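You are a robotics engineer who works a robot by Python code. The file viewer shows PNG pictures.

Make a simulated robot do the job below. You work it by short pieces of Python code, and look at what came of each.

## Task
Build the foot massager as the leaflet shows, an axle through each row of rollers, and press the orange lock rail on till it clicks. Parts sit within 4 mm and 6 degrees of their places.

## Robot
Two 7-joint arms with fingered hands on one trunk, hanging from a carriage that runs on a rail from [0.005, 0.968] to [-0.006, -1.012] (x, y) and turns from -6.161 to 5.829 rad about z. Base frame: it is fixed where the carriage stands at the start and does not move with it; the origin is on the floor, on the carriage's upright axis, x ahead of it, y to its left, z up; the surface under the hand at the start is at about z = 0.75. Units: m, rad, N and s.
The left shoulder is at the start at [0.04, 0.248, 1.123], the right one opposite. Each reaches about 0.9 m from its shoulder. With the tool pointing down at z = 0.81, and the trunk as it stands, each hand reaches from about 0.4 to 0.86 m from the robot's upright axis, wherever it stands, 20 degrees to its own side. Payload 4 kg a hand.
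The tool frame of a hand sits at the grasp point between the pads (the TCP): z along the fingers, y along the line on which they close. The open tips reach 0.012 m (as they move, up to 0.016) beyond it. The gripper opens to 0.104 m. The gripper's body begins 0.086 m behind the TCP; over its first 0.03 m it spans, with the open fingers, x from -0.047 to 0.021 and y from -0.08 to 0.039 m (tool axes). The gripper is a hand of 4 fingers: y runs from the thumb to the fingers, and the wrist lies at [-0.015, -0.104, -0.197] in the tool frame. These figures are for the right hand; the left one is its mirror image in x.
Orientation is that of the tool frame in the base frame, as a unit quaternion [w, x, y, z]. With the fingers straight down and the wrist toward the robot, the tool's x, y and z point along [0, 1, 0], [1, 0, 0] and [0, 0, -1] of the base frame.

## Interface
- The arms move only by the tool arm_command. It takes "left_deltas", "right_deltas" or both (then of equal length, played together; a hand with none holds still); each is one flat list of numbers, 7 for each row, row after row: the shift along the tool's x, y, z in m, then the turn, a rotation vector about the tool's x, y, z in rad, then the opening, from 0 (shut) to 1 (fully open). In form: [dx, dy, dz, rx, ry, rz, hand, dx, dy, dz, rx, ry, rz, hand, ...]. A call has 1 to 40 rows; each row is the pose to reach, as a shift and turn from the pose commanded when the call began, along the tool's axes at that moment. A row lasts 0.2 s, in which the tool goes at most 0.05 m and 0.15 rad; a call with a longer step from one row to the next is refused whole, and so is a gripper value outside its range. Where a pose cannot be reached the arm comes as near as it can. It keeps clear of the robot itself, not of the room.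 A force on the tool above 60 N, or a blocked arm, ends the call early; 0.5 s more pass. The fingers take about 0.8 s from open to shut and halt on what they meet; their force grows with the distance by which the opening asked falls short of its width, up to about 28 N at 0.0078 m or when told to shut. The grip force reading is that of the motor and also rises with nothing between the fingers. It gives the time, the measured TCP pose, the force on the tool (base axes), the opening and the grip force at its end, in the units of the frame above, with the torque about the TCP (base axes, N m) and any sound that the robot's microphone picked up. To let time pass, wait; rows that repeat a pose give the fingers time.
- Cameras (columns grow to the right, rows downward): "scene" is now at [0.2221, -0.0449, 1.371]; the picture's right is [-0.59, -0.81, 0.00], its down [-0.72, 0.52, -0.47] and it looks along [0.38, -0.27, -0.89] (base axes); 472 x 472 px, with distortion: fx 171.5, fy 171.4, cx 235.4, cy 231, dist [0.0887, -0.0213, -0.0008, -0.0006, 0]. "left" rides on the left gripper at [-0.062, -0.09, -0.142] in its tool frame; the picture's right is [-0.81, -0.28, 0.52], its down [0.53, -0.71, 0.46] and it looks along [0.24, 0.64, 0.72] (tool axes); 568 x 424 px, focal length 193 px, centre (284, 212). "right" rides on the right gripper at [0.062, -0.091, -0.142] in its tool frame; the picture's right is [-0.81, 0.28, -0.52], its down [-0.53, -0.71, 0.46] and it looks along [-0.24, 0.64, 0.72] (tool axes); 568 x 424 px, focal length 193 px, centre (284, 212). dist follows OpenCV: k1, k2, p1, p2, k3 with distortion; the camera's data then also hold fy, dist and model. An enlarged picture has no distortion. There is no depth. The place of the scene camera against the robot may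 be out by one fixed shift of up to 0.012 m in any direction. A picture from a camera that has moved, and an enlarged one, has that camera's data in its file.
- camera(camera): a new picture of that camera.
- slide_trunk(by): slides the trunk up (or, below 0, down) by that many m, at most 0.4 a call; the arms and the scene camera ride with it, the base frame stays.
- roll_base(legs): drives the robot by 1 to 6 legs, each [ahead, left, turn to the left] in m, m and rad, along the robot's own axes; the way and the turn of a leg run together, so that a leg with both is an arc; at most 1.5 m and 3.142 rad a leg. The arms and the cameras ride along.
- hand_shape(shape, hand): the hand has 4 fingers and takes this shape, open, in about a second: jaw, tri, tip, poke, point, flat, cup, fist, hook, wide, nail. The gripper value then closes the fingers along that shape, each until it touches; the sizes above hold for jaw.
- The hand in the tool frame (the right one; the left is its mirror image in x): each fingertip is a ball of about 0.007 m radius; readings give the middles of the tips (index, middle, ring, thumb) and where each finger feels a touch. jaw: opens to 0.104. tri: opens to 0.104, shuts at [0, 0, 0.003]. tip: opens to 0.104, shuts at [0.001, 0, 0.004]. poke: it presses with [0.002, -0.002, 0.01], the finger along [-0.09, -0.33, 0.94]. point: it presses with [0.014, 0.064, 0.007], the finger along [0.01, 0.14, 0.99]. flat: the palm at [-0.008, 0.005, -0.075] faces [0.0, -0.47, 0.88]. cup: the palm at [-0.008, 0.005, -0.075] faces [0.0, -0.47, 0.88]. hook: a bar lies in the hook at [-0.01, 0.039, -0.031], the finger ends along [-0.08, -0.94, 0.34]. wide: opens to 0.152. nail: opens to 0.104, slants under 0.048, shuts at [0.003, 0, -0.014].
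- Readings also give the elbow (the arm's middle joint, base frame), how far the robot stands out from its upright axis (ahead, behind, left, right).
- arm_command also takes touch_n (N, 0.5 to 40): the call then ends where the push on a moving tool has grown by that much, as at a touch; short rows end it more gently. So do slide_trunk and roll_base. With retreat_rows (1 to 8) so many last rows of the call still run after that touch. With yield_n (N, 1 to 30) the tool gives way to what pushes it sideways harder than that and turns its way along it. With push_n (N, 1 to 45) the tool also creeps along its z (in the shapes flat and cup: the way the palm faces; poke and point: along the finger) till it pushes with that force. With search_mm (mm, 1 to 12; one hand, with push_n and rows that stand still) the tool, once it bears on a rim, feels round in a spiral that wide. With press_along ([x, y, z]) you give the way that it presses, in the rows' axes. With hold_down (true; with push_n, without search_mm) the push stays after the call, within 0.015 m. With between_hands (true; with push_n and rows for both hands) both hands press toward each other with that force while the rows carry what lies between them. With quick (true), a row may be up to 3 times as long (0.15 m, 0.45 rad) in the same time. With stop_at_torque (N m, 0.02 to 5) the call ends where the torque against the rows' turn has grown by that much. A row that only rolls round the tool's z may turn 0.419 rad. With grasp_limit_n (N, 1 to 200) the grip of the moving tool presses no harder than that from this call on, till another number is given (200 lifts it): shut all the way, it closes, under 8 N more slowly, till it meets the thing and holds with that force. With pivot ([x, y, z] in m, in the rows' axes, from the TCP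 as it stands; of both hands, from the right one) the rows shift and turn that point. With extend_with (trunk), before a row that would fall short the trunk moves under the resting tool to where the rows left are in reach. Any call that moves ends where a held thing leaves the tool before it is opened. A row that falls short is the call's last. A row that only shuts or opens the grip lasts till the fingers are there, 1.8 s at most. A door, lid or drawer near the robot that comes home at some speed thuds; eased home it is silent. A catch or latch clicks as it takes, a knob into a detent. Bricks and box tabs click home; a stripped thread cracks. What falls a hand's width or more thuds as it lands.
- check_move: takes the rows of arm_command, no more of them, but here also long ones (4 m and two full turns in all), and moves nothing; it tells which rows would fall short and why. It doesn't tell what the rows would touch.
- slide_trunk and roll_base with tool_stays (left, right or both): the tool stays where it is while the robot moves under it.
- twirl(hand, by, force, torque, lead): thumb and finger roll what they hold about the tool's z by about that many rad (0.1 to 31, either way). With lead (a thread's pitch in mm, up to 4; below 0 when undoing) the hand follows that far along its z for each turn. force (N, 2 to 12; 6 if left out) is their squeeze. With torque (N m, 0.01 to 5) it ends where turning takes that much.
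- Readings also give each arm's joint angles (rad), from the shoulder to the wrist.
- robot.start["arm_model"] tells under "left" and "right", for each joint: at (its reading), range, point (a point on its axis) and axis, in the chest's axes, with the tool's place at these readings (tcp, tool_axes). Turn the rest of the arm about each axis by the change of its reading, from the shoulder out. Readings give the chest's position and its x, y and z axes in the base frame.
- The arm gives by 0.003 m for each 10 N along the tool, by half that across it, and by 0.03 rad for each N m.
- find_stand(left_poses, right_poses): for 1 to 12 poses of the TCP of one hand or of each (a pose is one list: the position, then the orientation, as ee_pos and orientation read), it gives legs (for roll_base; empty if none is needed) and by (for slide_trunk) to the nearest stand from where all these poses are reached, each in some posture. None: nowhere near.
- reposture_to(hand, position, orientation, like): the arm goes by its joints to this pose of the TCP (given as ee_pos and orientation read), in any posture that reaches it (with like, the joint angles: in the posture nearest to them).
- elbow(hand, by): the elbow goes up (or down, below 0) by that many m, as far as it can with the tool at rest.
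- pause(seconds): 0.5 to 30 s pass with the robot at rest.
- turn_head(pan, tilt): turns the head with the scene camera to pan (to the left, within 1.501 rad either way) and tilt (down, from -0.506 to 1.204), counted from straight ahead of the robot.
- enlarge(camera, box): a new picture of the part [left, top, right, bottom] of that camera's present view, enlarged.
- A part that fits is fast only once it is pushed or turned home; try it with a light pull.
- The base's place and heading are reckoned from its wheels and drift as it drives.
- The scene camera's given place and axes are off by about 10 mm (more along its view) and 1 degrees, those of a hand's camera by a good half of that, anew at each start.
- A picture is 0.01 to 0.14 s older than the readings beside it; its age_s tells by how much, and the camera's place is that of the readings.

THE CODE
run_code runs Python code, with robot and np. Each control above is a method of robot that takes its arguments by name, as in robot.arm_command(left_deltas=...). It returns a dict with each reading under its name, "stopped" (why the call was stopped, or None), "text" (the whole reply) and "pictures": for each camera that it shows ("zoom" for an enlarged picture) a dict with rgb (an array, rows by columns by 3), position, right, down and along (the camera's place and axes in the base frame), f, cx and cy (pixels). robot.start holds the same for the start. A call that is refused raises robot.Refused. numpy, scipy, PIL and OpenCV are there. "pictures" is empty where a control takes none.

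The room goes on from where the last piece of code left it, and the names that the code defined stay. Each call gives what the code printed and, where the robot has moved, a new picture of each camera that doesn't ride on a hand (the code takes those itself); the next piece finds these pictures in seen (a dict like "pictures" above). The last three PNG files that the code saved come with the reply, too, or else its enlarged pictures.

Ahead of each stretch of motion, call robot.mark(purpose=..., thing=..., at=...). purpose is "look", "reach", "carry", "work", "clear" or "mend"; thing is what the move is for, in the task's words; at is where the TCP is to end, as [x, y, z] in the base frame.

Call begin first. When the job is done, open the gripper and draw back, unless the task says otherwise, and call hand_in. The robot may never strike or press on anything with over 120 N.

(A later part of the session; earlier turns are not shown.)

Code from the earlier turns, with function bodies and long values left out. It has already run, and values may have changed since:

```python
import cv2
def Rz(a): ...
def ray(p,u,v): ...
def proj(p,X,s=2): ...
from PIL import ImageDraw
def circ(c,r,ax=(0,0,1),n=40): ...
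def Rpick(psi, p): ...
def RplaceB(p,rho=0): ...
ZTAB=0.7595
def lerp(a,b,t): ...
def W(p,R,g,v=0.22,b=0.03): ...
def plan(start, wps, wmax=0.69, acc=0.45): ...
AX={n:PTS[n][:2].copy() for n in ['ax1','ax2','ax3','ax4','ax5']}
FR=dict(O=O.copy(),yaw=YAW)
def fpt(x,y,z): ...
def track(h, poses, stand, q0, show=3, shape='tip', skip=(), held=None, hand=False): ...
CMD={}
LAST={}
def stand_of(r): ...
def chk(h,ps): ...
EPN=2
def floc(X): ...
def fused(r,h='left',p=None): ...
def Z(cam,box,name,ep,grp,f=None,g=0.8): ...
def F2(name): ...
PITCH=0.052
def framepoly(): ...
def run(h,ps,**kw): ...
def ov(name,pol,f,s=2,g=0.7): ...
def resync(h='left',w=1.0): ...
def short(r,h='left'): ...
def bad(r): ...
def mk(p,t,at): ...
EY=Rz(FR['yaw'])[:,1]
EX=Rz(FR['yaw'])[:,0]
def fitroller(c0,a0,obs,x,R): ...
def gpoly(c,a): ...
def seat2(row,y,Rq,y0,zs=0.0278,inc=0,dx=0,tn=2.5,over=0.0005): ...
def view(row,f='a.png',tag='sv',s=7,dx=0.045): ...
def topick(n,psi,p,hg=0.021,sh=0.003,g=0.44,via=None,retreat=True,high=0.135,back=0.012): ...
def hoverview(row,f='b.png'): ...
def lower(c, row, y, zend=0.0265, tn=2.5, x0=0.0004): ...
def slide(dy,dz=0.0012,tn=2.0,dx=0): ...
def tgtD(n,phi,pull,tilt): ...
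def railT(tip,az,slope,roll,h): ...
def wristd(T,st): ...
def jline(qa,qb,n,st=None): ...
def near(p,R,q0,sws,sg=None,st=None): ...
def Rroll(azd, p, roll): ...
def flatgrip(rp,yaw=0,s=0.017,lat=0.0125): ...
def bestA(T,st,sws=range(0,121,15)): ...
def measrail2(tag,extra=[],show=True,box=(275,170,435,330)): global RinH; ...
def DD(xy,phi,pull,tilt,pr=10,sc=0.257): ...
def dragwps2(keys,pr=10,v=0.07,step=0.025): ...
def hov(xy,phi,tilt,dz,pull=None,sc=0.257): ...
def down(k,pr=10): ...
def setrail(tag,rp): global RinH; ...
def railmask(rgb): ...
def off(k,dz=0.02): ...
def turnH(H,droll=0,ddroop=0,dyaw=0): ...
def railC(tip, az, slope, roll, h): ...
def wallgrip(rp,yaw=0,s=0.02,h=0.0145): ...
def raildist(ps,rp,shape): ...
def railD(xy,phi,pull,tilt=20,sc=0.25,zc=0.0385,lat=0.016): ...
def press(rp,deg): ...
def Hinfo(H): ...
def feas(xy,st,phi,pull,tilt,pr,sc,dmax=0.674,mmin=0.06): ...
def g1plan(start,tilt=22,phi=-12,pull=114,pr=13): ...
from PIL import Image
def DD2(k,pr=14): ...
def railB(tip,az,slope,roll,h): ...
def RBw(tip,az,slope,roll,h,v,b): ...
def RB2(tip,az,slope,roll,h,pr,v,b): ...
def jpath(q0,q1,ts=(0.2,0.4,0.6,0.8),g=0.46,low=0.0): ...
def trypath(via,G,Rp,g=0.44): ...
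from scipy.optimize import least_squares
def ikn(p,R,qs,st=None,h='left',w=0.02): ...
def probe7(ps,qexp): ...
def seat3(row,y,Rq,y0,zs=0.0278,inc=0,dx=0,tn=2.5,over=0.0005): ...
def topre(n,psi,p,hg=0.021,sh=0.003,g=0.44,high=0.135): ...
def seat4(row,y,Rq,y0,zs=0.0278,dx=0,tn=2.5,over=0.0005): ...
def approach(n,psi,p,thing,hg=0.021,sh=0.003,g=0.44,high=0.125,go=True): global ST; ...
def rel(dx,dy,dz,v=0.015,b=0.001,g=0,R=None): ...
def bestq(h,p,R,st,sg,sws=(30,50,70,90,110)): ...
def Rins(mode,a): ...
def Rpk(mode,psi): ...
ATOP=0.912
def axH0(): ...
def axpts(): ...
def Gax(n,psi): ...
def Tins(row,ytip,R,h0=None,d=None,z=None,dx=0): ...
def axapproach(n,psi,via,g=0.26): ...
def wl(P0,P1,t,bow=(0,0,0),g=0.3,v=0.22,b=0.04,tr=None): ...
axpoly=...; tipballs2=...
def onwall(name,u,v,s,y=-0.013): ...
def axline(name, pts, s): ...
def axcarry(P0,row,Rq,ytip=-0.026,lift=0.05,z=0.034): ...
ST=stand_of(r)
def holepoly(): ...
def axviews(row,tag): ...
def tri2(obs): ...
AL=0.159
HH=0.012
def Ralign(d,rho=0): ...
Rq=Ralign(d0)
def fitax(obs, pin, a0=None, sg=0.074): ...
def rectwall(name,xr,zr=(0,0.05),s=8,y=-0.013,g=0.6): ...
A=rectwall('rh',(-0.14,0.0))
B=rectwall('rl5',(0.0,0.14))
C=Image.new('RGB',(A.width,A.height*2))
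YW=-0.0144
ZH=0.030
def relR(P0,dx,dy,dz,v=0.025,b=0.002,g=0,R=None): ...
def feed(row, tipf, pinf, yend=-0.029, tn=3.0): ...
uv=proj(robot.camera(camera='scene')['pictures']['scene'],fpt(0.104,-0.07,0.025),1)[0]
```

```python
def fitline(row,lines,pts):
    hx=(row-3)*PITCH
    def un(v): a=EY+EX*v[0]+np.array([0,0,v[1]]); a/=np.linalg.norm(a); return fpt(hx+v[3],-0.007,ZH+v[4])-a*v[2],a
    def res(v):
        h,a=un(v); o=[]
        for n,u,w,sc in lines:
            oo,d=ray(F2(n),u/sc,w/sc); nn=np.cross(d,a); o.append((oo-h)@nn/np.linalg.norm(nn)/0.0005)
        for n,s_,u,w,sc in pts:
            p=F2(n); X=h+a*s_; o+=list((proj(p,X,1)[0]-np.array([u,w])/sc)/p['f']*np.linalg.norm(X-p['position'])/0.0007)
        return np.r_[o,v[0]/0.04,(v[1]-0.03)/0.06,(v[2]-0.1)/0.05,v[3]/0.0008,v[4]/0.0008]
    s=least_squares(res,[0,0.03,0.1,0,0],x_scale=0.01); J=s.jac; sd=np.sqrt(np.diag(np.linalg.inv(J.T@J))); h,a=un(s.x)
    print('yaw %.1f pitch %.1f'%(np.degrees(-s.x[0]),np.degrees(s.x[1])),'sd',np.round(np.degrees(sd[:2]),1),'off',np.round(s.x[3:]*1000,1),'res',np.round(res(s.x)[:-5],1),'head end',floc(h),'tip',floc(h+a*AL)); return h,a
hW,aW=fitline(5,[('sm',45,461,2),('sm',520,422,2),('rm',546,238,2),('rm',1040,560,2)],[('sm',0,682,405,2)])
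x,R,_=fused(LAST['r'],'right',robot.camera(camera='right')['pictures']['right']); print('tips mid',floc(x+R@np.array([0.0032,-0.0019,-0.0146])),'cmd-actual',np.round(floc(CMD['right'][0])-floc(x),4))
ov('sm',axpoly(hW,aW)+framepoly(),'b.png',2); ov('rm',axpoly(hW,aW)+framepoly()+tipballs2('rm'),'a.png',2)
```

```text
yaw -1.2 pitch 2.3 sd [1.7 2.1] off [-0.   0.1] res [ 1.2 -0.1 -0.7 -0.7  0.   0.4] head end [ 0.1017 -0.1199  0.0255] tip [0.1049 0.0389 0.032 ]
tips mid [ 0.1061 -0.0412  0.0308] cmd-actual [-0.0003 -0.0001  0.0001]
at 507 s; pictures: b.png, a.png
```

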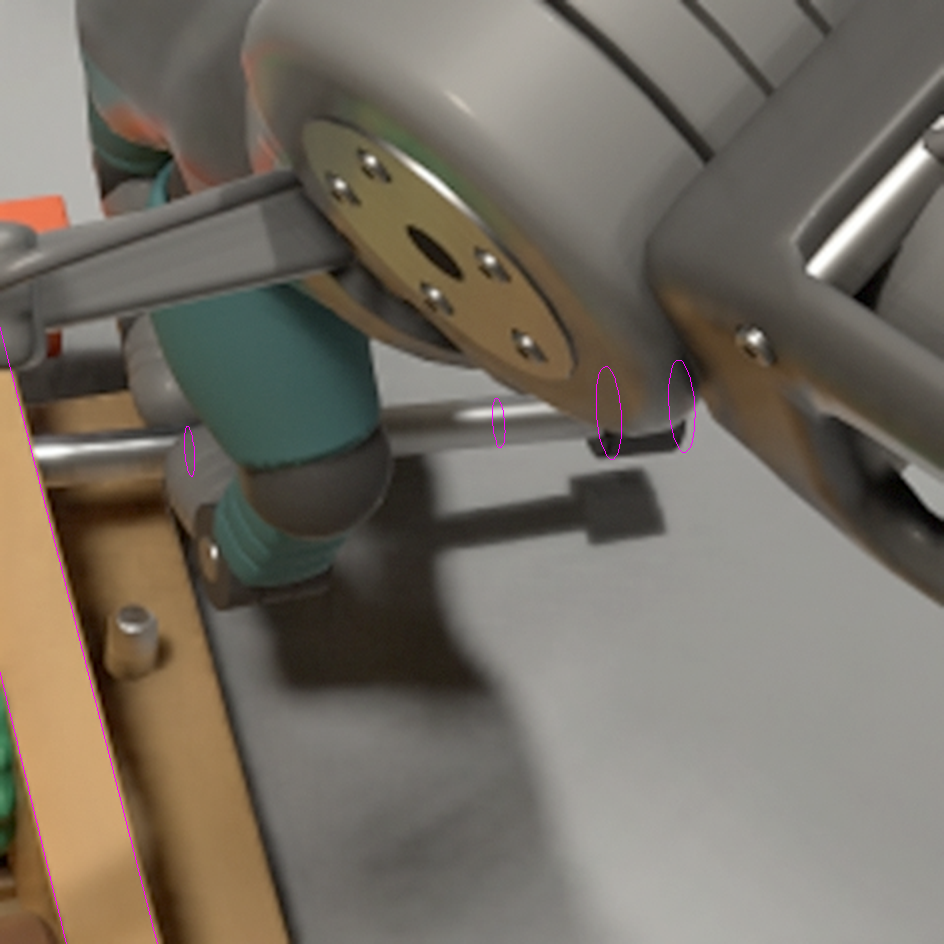

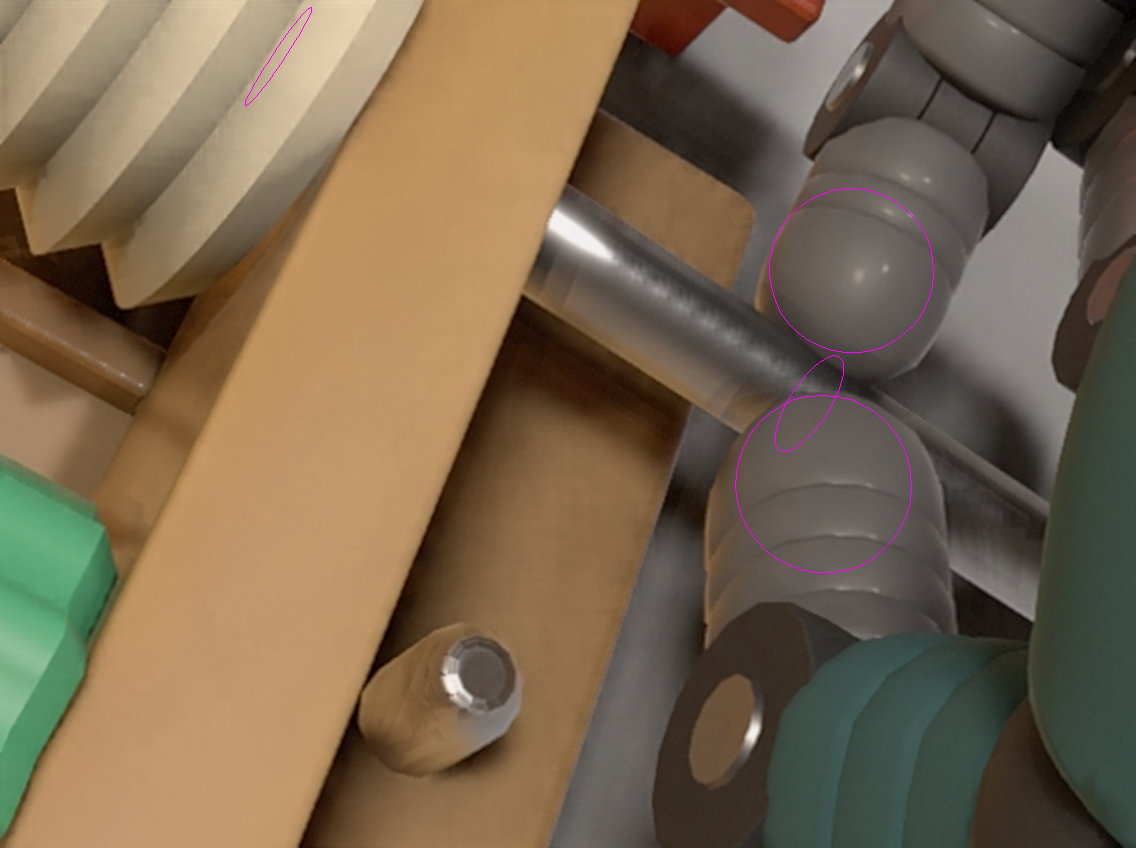

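```python
TM=np.array([0.003,-0.0017,-0.0146])
def tipsmid(): x,R,_=fused(LAST['r'],'right',robot.camera(camera='right')['pictures']['right']); return floc(x+R@TM)
tm=tipsmid(); P0=CMD['right']; d=np.array([0.1038,-0.1158,0.0215])-tm; print(d)
ps=[(P0[0],P0[1],0.2)]+plan((P0[0],P0[1],0.2),[relR(P0,d[0],d[1]*0.4,d[2]*0.4,0.1,0.01,0.235),relR(P0,*d,0.1,0,0.235)],acc=0.3); c=chk('right',ps); assert c.startswith('every'),c
mk('reach','axle head',ps[-1][0]); r=run('right',ps); short(r,'right'); print(tipsmid(),r['right_fingertips'])
Z('right',[200,180,310,300],'rm',EPN,'rm'); ov('rm',axpoly(hW,aW)+framepoly()+tipballs2('rm'),'a.png',1.6)
Z('scene',[uv[0]-15,uv[1]-15,uv[0]+15,uv[1]+15],'sm',EPN,'sm'); ov('sm',axpoly(hW,aW)+framepoly()+tipballs2('sm'),'b.png',2)
```

```text
[-0.0025 -0.0744 -0.0093]
  off: pos [0.7 0.1 0.5] rot [ 0.26  0.08 -0.03]
  t 508.9 stop None F [1.2, -0.2, 0.0] w 0.0232 gf 0.0 q [0.969, 0.606, -1.026, 0.965, 0.773, -0.845, 0.567] elb [0.3922, -0.4685, 1.0199] []
[ 0.1039 -0.116   0.0223] [[0.0019, 0.0193, -0.0135], [-0.0073, -0.0039, -0.0477], [-0.0253, -0.0073, -0.0545], [0.0025, -0.02, -0.0153]]
at 509 s; pictures: scene, a.png, b.png
```

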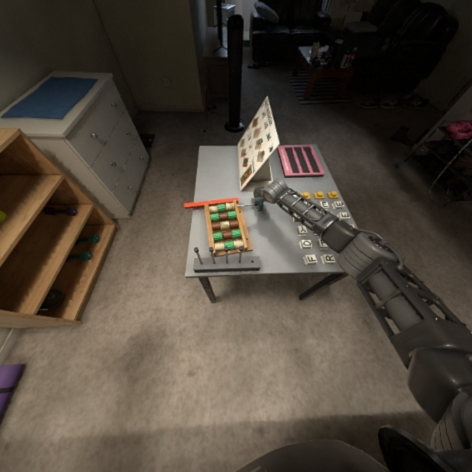

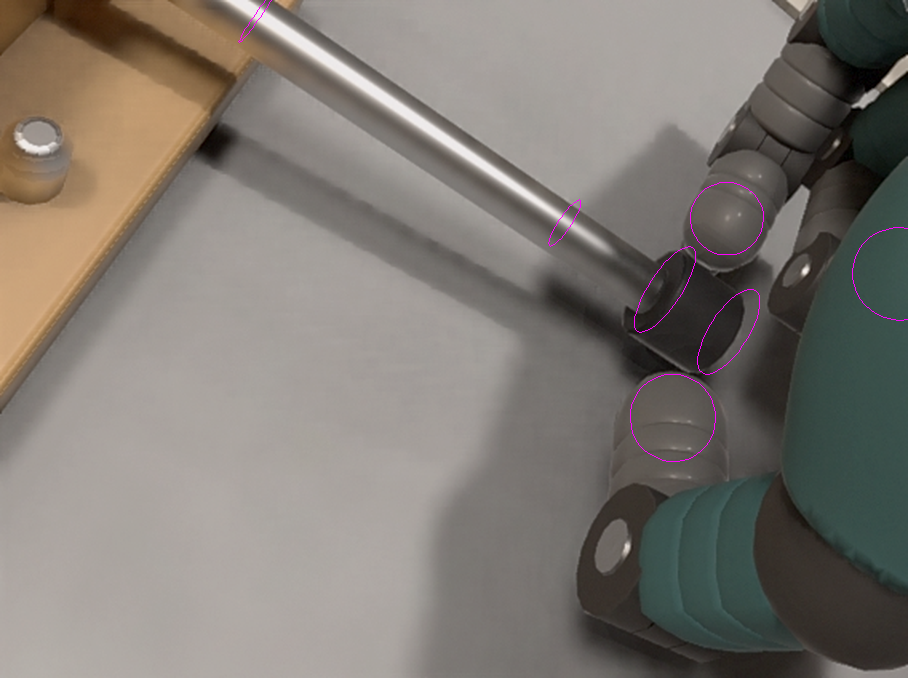

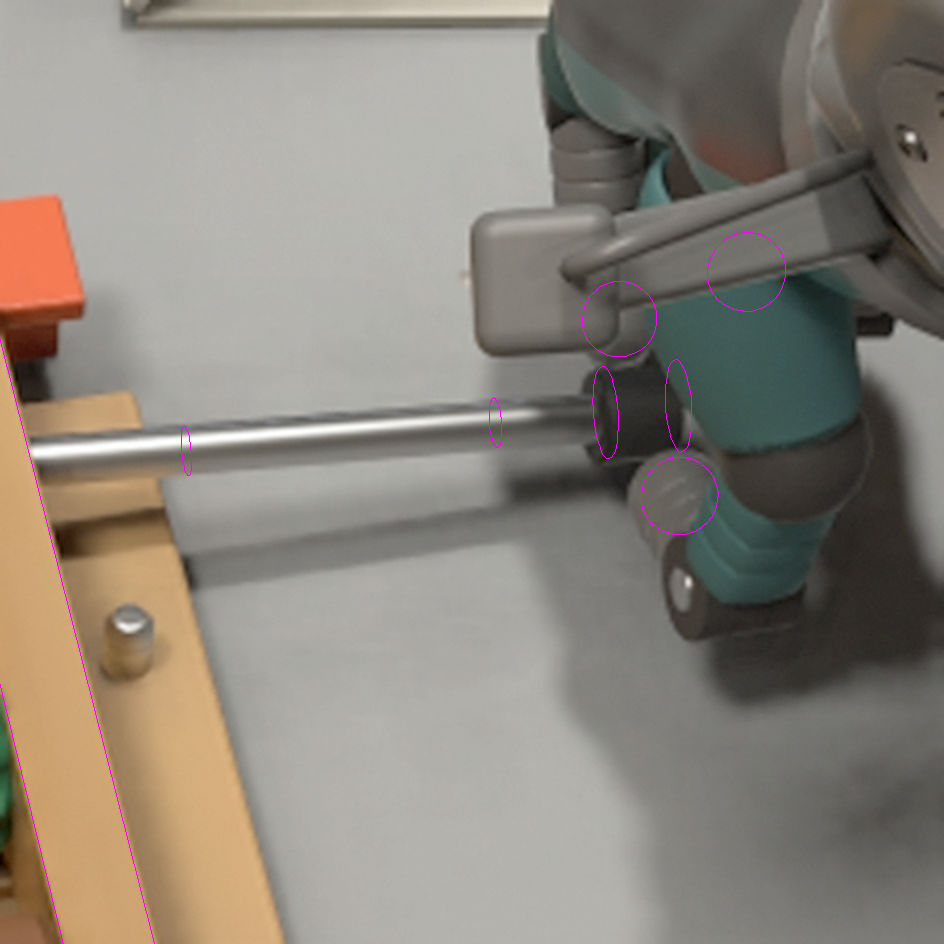

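```python
P0=CMD['right']; w=relR(P0,0,0.0013,0.0003); r=run('right',[(w['p'],w['R'],0.0)],grasp_limit_n=6); short(r,'right'); print(r['right_fingertips'])
assert r['right_width']>0.008
tm=tipsmid(); print(tm); P0=CMD['right']
def headpath(row,tm,yhome=YW-0.008,z1=0.0325,z2=0.0305):
    P0=CMD['right']; hx=(row-3)*PITCH
    def w(y,z,v=0.025): return relR(P0,hx-tm[0],y-tm[1],z-tm[2],v)
    return plan(P0,[w(tm[1]+0.0005,z1),w(-0.07,0.5*(z1+z2)),w(-0.042,z2),w(yhome+0.002,z2)],acc=0.2)
ps=headpath(5,tm); c=chk('right',ps); assert c.startswith('every'),c
mk('work','axle, pushed home in row 5',ps[-1][0]); r=run('right',ps,touch_n=3.5); short(r,'right'); print(tipsmid())
Z('right',[150,130,310,300],'rm',EPN,'rm'); ov('rm',framepoly(),'a.png',1.8)
Z('scene',[uv[0]-42,uv[1]-22,uv[0]+12,uv[1]+32],'sm',EPN,'sm'); ov('sm',framepoly(),'b.png',2)
```

```text
off: pos [ 1.   0.  -0.6] rot [ 0.26  0.08 -0.03]
  t 509.6 stop None F [-0.6, -0.5, 0.4] w 0.0137 gf 1.0 q [0.969, 0.604, -1.028, 0.963, 0.77, -0.845, 0.571] elb [0.3912, -0.4676, 1.0199] ['right_touch: [[0.0036, 0.0055, -0.0122], -, -, [0.0038, -0.008, -0.0128]]']
[[0.0025, 0.0117, -0.0132], [-0.0073, -0.0039, -0.0477], [-0.0253, -0.0073, -0.0545], [0.001, -0.0153, -0.0148]]
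[ 0.1043 -0.1148  0.0215]
  off: pos [  2.6 -17.9   1.8] rot [0.34 0.17 0.06]
  t 514.0 stop stopped in row 19 (right hand): the force on the tool changed by as much as was asked; the commanded pose now lies on the row's line, as far along as the tool got F [0.0, 2.4, 2.6] w 0.009 gf 5.6 q [1.011, 0.492, -1.072, 0.969, 0.679, -0.911, 0.702] elb [0.4048, -0.4309, 1.0217] ['right_touch: [[0.0032, 0.0056, -0.0123], -, -, [0.003, -0.0086, -0.0145]]']
[ 0.1032 -0.0387  0.0327]
at 514 s; pictures: scene, a.png, b.png
```

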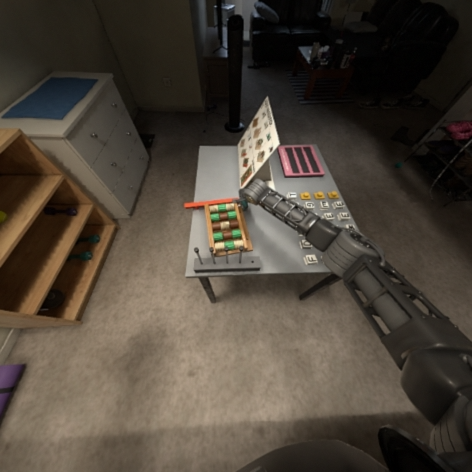

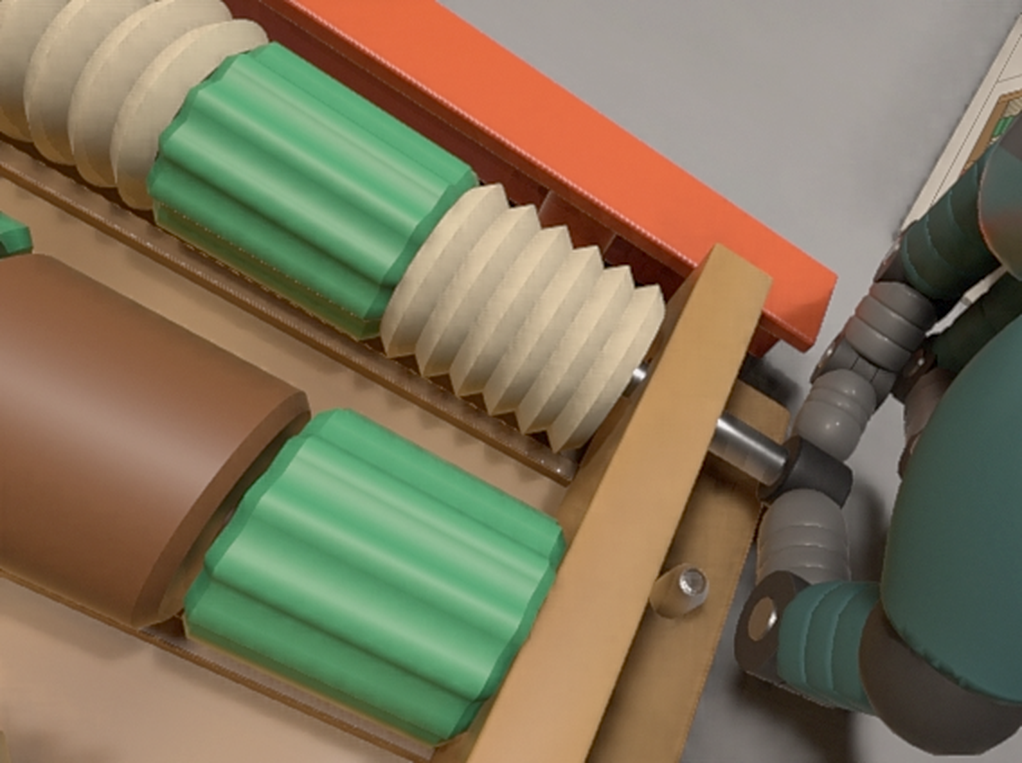

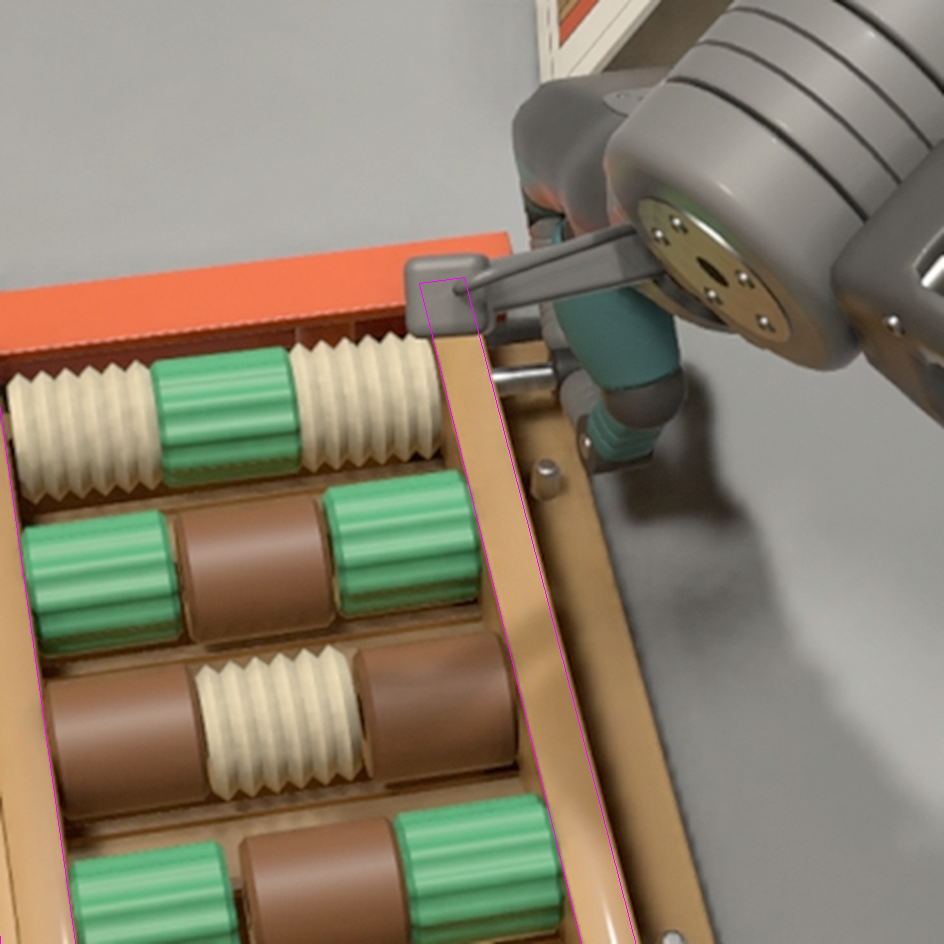

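```python
def pushhome(row,yback,g=0.22,tn=3.5,z=0.030,over=0.002):
    tm=tipsmid(); P0=CMD['right']; hx=(row-3)*PITCH
    def w(y,v,g,b=0.002): return relR(P0,hx-tm[0],y-tm[1],z-tm[2],v,b,g)
    ps=[(P0[0],P0[1],g)]+plan((P0[0],P0[1],g),[w(yback,0.08,g)],acc=0.3); ps+=[(ps[-1][0],ps[-1][1],0.0)]
    ps2=plan(ps[-1],[w(YW-HH-0.007+over,0.025,0)],acc=0.2); c=chk('right',ps+ps2); assert c.startswith('every'),c
    r=run('right',ps,grasp_limit_n=6); short(r,'right')
    r=run('right',ps2,touch_n=tn); short(r,'right'); print('tips',tipsmid()); return r
def rowviews(row):
    Z('right',[150,130,310,300],'rm',EPN,'rm'); ov('rm',framepoly(),'a.png',1.8)
    uv=proj(robot.camera(camera='scene')['pictures']['scene'],fpt((row-3)*PITCH,0.04,0.03),1)[0]
    Z('scene',[uv[0]-27,uv[1]-27,uv[0]+27,uv[1]+27],'sm',EPN,'sm'); ov('sm',framepoly(),'b.png',2)
r=pushhome(5,-0.0565); rowviews(5)
```

```text
off: pos [ 1.1 -1.9  0.5] rot [ 0.43  0.1  -0.03]
  t 517.7 stop None F [-0.3, 1.4, -0.4] w 0.0002 gf 5.9 q [1.002, 0.517, -1.059, 0.962, 0.698, -0.892, 0.668] elb [0.4005, -0.4391, 1.0201] []
  off: pos [ 1.4 -3.5 -0.5] rot [ 0.26  0.09 -0.1 ]
  t 519.3 stop None F [0.9, -1.7, 1.5] w 0.0002 gf 4.7 q [1.011, 0.466, -1.065, 0.935, 0.665, -0.904, 0.7] elb [0.4024, -0.4217, 1.0179] []
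tips [ 0.1049 -0.0346  0.028 ]
at 519 s; pictures: scene, a.png, b.png
```

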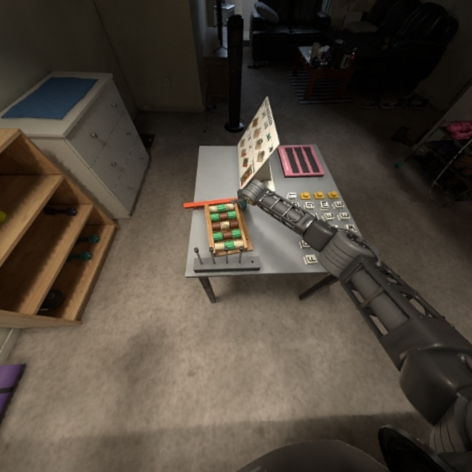

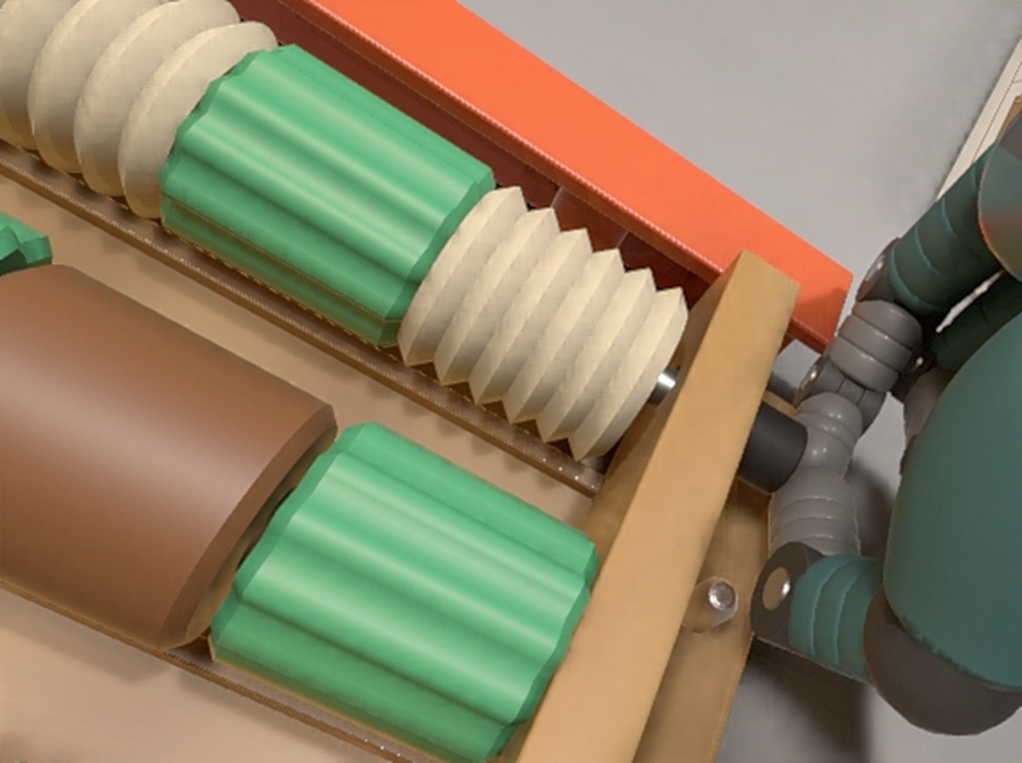

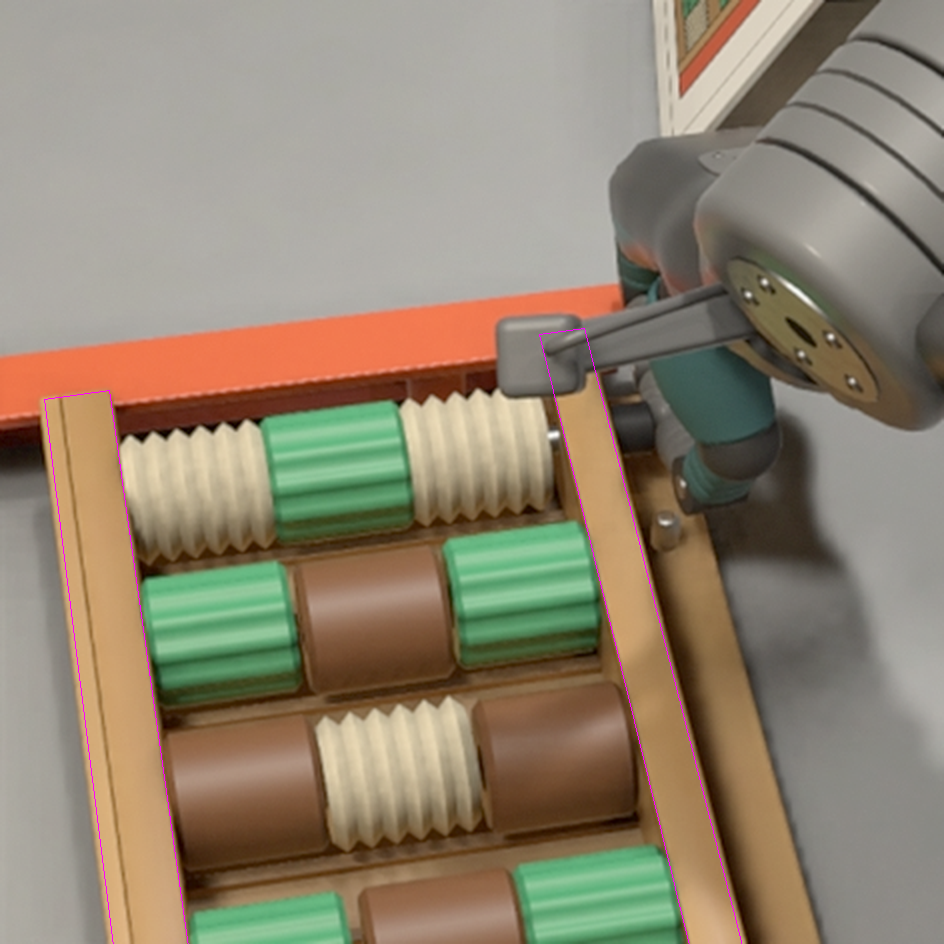

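```python
AX.pop('ax5',None); SG=0.068; ZG=ATOP-SG; ZT=0.0032
def Gax(n,psi): R=Rpick(psi,0); return np.r_[AX[n],ZG]-R@np.array([0,-0.0005,ZT]),R
def axH0(): return np.array([-SG,-0.0005,ZT]),np.array([1.,0,0])
def axpts(): h,d=axH0(); return (np.array([h+d*s for s in np.linspace(0.004,AL-0.004,16)]),0.006)
def axreturn(P0,n,psi,g=0.22,retreat=True,side=0.045,bow=(0.02,-0.06,0.02)):
    G,Rp=Gax(n,psi); pre=(G-0.030*Rp[:,2],Rp); wp=[]
    if retreat: P1=(P0[0]-EY*0.02+[0,0,0.022],P0[1]); wp=[W(P0[0]-EY*0.008+[0,0,0.003],P0[1],P0[2],0.08,0.005),W(P1[0],P1[1],0.1,0.15,0.02)]
    else: P1=P0
    wp+=[wl(P1,pre,0.33,bow,g,tr=0.3),wl(P1,pre,0.66,bow,g,tr=0.68),W(pre[0]+[0.004,-side,0.006],lerp((P1[0],P1[1],0),(G,Rp,0),0.95)[1],g,0.2,0.02),W(pre[0],Rp,g,0.15)]
    ps=plan(P0,wp); return G,Rp,ps
def axcarry(P0,row,Rq,ytip=-0.026,lift=0.05,z=0.031,dy=-0.03):
    h,d=axH0(); T=Tins(row,ytip,Rq,h,d,z=z); a=P0[0]+[0,0,lift]; b=0.5*a+0.5*T+[0.02,dy,0]; b[2]=ZTAB+0.15
    wp=[W(a,P0[1],0,0.09,0.008),W(b,lerp(P0,(T,Rq,0),0.55)[1],0,0.22,0.05),W(T-EY*0.012+[0,0,0.035],Rq,0,0.2,0.022),W(T,Rq,0,0.09)]
    return plan(P0,wp)
Rq=RplaceB(0,0); P0=CMD['right']; psR=plan(P0,[W(P0[0]-EY*0.008+[0,0,0.003],P0[1],0,0.08,0.005),W(P0[0]-EY*0.035+[-0.01,0,0.055],P0[1],0,0.15)])
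for psi in (12,22):
    G,Rp,ps=axreturn((psR[-1][0],psR[-1][1],1.0),'ax4',psi,retreat=False); ps2=plan(ps[-1],[W(G,Rp,0.2,0.06)]); ps3=axcarry((G,Rp,0),4,Rq)
    print(psi,len(psR),len(ps),len(ps3)); print(chk('right',psR[1::2]+ps+[ps2[-1]]+ps3[1::2]).split('\n')[0][:220])
    q,s=track('right',psR+ps,ST,LAST['r']['right_joint angles'],hand=True,show=6,shape='tri'); print(np.round(q,2),s)
    q,s=track('right',ps2+ps3[:4],ST,q,hand=True,show=4,shape='tri',skip=['ax4']); print(np.round(q,2),s)
    q,s=track('right',ps3[4:],ST,q,hand=True,show=6,shape='tri',skip=['ax4'],held=axpts()); print(np.round(q,2),s)
```

```text
12 4 18 21
every row is in reach
[-0.02  1.04 -0.96  2.22 -1.48 -0.59  0.5 ] n=22 bad [] marg [1.1 0.9 1.4 0.2 1.4 1.  2.3] sw -115..-99 | tipF/base 2@0 tipT/base 4@0 fing/rail 7@0 tipF/table 10@0 tipT/table 11@0 fing/wallR 12@0
[ 0.06  1.06 -0.85  2.3  -1.07 -0.58  0.33] n=7 bad [] marg [1.1 1.4 1.6 0.2 1.4 1.4 2.5] sw -112..-112 | tipF/ax3 18@2 fing/ax3 19@2 fing/stand 35@2 tipF/stand 38@1
[ 0.76  0.7  -0.79  1.34  0.59 -1.06  0.64] n=17 bad [] marg [1.2 1.1 1.7 0.2 1.9 0.9 2.3] sw -120..-112 | held/wallR 11@16 held/stand 13@0 held/base 17@16 held/4R 24@16 tipF/table 25@16 held/table 25@16
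22 4 19 22
every row is in reach
[-0.02  1.13 -0.91  2.18 -1.83 -0.46  0.92] n=23 bad [] marg [1.1 0.9 1.4 0.3 1.  1.  1.9] sw -115..-87 | tipF/base 2@0 tipT/base 4@0 fing/rail 7@0 tipF/table 10@0 tipT/table 11@0 fing/wallR 12@0
[ 0.15  1.18 -0.92  2.26 -1.36 -0.44  0.72] n=7 bad [] marg [1.2 1.4 1.6 0.3 1.1 1.6 2.1] sw -100..-100 | tipF/ax3 19@2 fing/ax3 24@2 fing/stand 35@2 tipF/stand 38@1
[ 1.03  0.82 -1.24  1.34  0.77 -0.92  0.84] n=18 bad [] marg [1.3 1.2 1.3 0.2 1.7 1.  2.2] sw -99..-99 | held/wallR 11@17 held/stand 13@0 held/base 17@17 held/4R 24@17 tipF/table 25@17 held/table 25@17
at 519 s; pictures: scene
```

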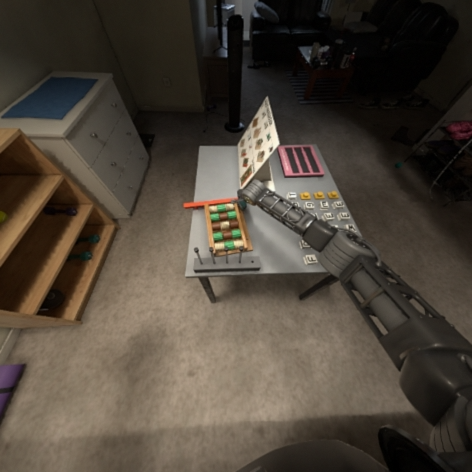

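```python
psi=16; mk('clear','axle',psR[-1][0]); r=run('right',psR)
G,Rp,ps=axreturn((psR[-1][0],psR[-1][1],1.0),'ax4',psi,retreat=False)
mk('reach','axle',G); r=robot.hand_shape(shape='tri',hand='right'); LAST['r']=r; CMD['right']=(CMD['right'][0],CMD['right'][1],1.0)
c=chk('right',ps); assert c.startswith('every'),c
r=run('right',ps); short(r,'right'); print(bad(r)); ST=stand_of(r)
def preview(n):
    top=np.r_[AX[n],ATOP]; dn=np.array([0,0,-1.])
    Z('right',[150,130,310,310],'ra',EPN,'ra'); ov('ra',axpoly(top,dn)+tipballs2('ra'),'a.png',1.6,g=0.6)
    uv=proj(robot.camera(camera='scene')['pictures']['scene'],np.r_[AX[n]-[0.008,0.002],0.87],1)[0]
    Z('scene',[uv[0]-17,uv[1]-17,uv[0]+17,uv[1]+17],'sa',EPN,'sa'); ov('sa',axpoly(top,dn)+tipballs2('sa'),'b.png',2)
preview('ax4'); view(5,'c.png',tag='sv5',dx=0.05)
```

```text
off: pos [ 1.  -1.8 -1.7] rot [ 0.43  0.1  -0.03]
  off: pos [ 0.9 -3.   0.4] rot [ 0.41 -0.02  0.01]
  t 525.5 stop None F [0.3, 0.7, -0.7] w 0.0236 gf 0.0 q [0.29, 1.161, -1.29, 2.204, -1.531, -0.682, 0.677] elb [0.2473, -0.6444, 1.0191] []
False
at 526 s; pictures: scene, a.png, b.png, c.png
```

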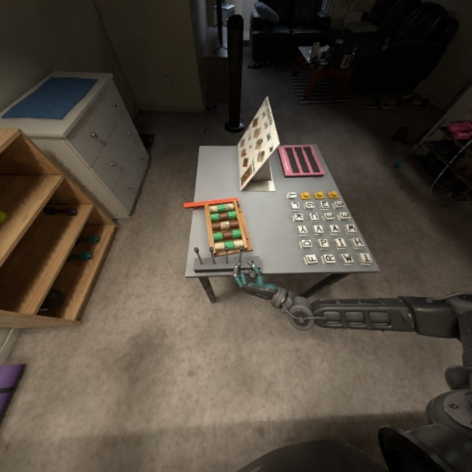

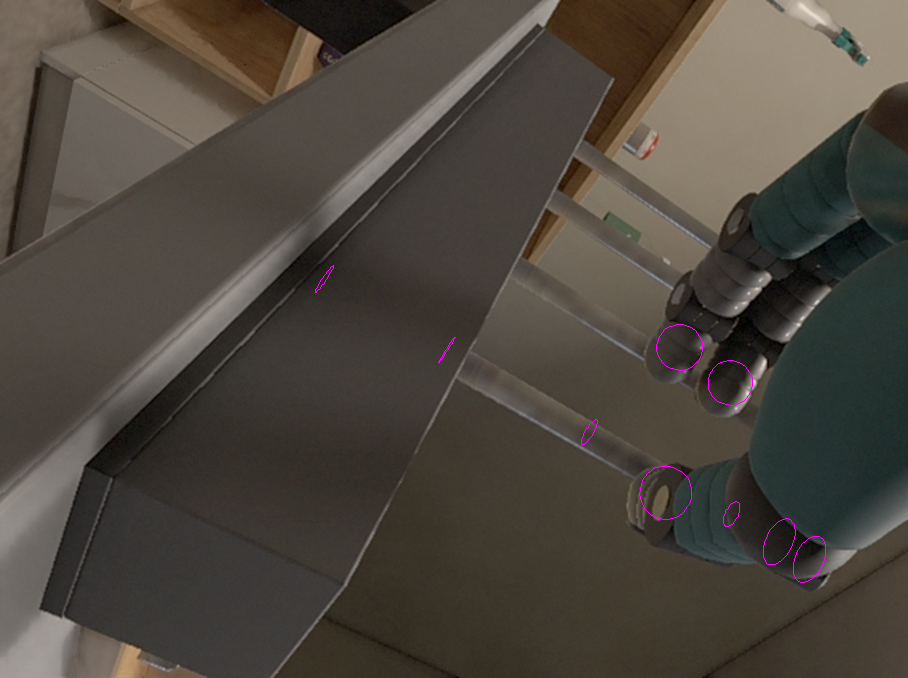

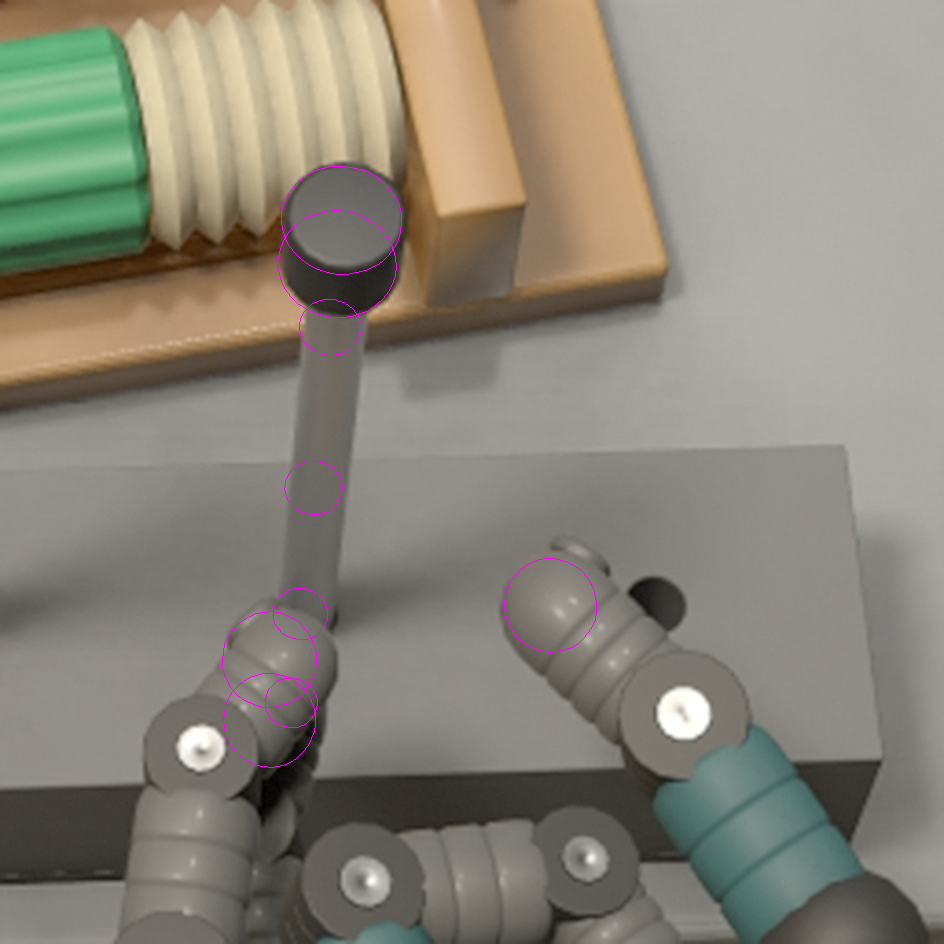

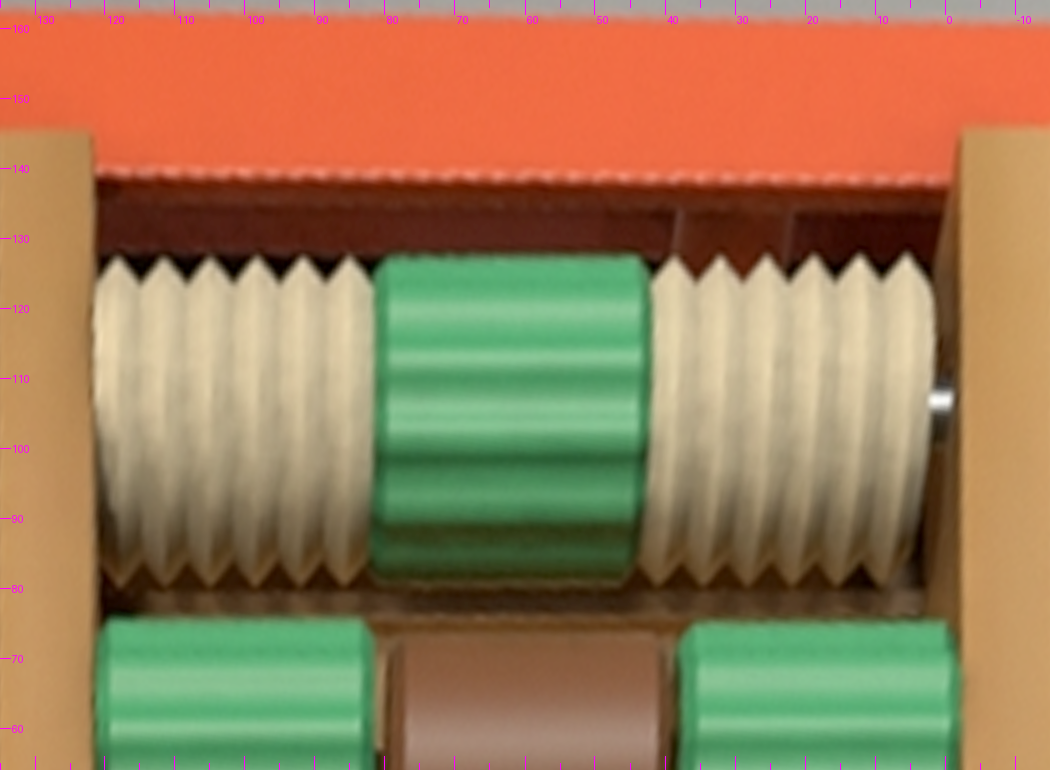

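```python
def axgrip(n,G,Rp,off=(0,0),lim=6):
    x1=fused(LAST['r'],'right',robot.camera(camera='right')['pictures']['right'])[0]; d=CMD['right'][0]-x1; Gt=G+np.r_[off,0]
    r=run('right',plan(CMD['right'],[W(Gt+d,Rp,0.15,0.06)])); x=fused(r,'right',robot.camera(camera='right')['pictures']['right'])[0]; e=Gt-x; print('left over (tool)',np.round(Rp.T@(-e)*1000,1))
    if bad(r) or np.linalg.norm(e)>0.003: raise Exception('off')
    r=run('right',[(CMD['right'][0]+0.55*e,Rp,0.0)],grasp_limit_n=lim); short(r,'right'); print(r['right_fingertips']); return r
r=axgrip('ax4',G,Rp,off=(0.0002,-0.0006)); preview('ax4')
```

```text
off: pos [ 0.7 -3.  -0.1] rot [0.4  0.06 0.02]
left over (tool) [ 0.  -0.1 -0.3]
  off: pos [ 0.5 -3.2 -0.1] rot [0.4  0.06 0.02]
  t 527.9 stop None F [-0.2, -0.1, 0.1] w 0.0041 gf 6.0 q [0.332, 1.117, -1.258, 2.149, -1.496, -0.627, 0.691] elb [0.2576, -0.631, 1.0129] ['right_touch: [[0.0089, 0.0028, 0.0041], [-0.0077, 0.0022, 0.0034], -, [0.0001, -0.0048, 0.003]]']
[[0.0095, 0.0078, 0.0044], [-0.0082, 0.0084, 0.0039], [-0.0249, -0.0071, -0.0589], [-0.0001, -0.0099, 0.003]]
at 528 s; pictures: scene, a.png, b.png
```

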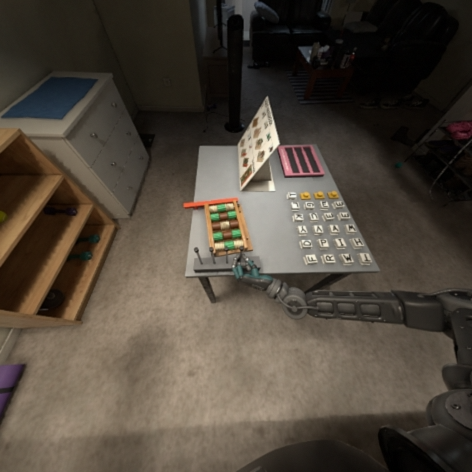

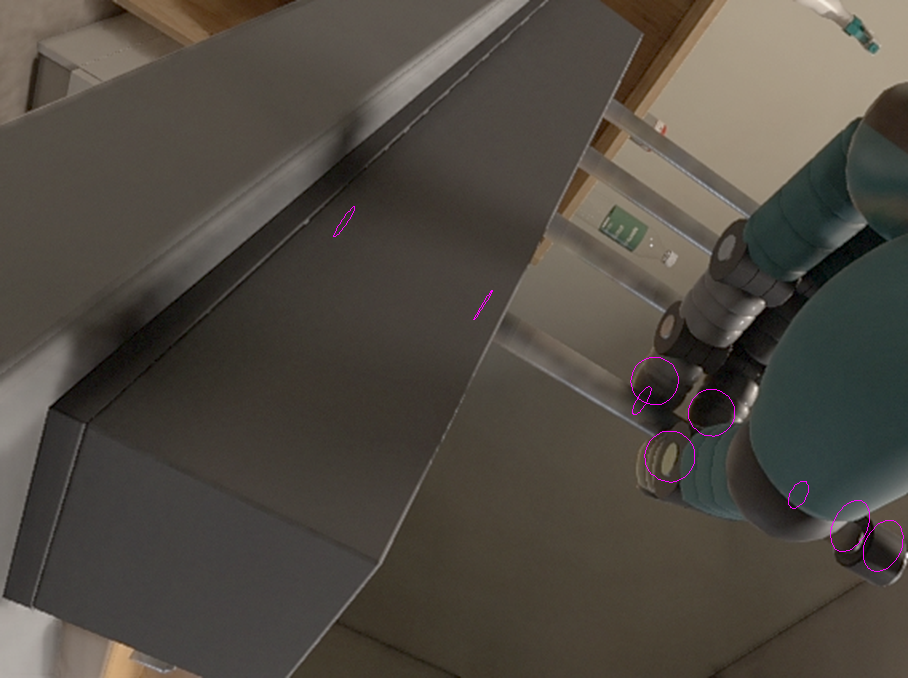

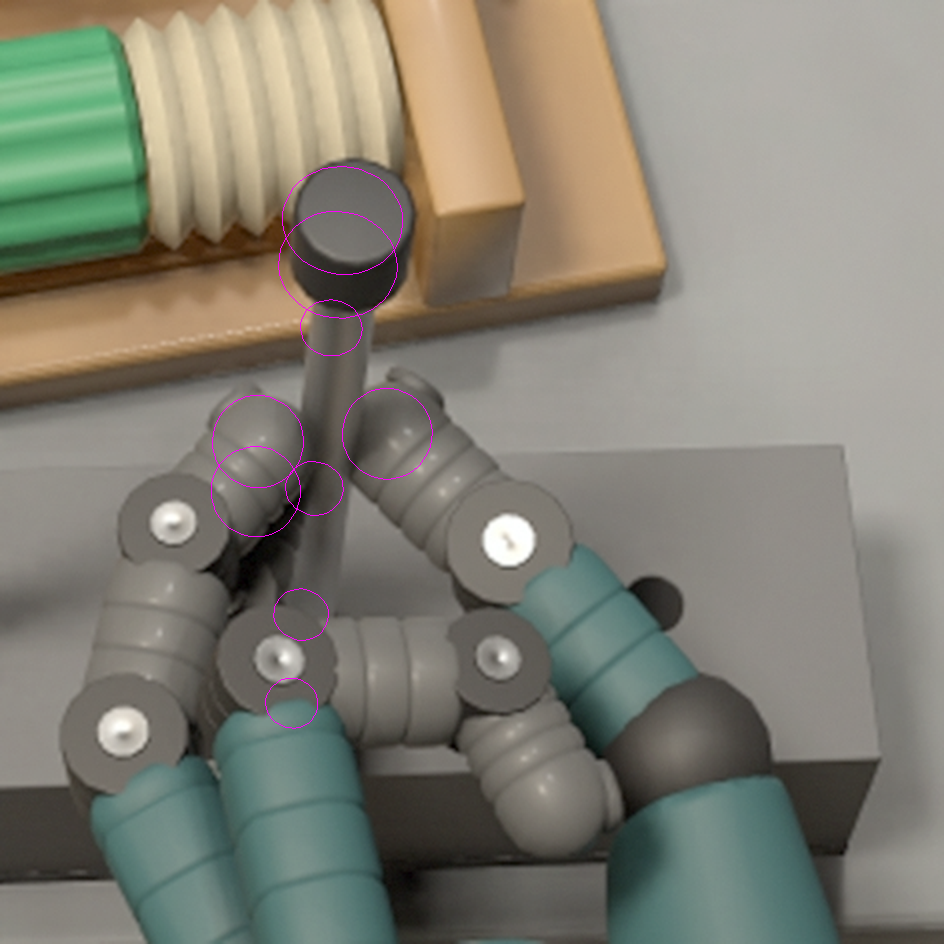

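```python
resync('right',0.85); AX.pop('ax4',None); h0,d0=axH0()
ps3=axcarry(CMD['right'],4,Rq); c=chk('right',ps3); print(len(ps3),c.split('\n')[0]); assert c.startswith('every')
mk('carry','axle, into row 4',Tins(4,0.055,Rq)); r=run('right',ps3); short(r,'right'); print(bad(r),r['right_fingertips']); ST=stand_of(r)
def holepoly(): return [circ(fpt((k-3)*PITCH,YW,ZH),0.0067,EY) for k in range(1,6)]
x,R=axviews(4,'i4')
```

```text
21 every row is in reach
  off: pos [ 1.7  1.6 -0.3] rot [ 0.25 -0.06  0.13]
  t 532.6 stop None F [0.4, 0.0, -1.6] w 0.004 gf 6.3 q [0.796, 0.73, -0.853, 1.335, 0.627, -1.025, 0.674] elb [0.3584, -0.5149, 0.9995] ['right_touch: [[0.0085, 0.0029, 0.0046], [-0.0077, 0.0024, 0.0028], -, [0.0, -0.0051, 0.0029]]']
False [[0.0095, 0.0078, 0.0044], [-0.0082, 0.0084, 0.0039], [-0.0245, -0.0051, -0.0644], [-0.0001, -0.0099, 0.003]]
at 533 s; pictures: scene, a.png, b.png
```

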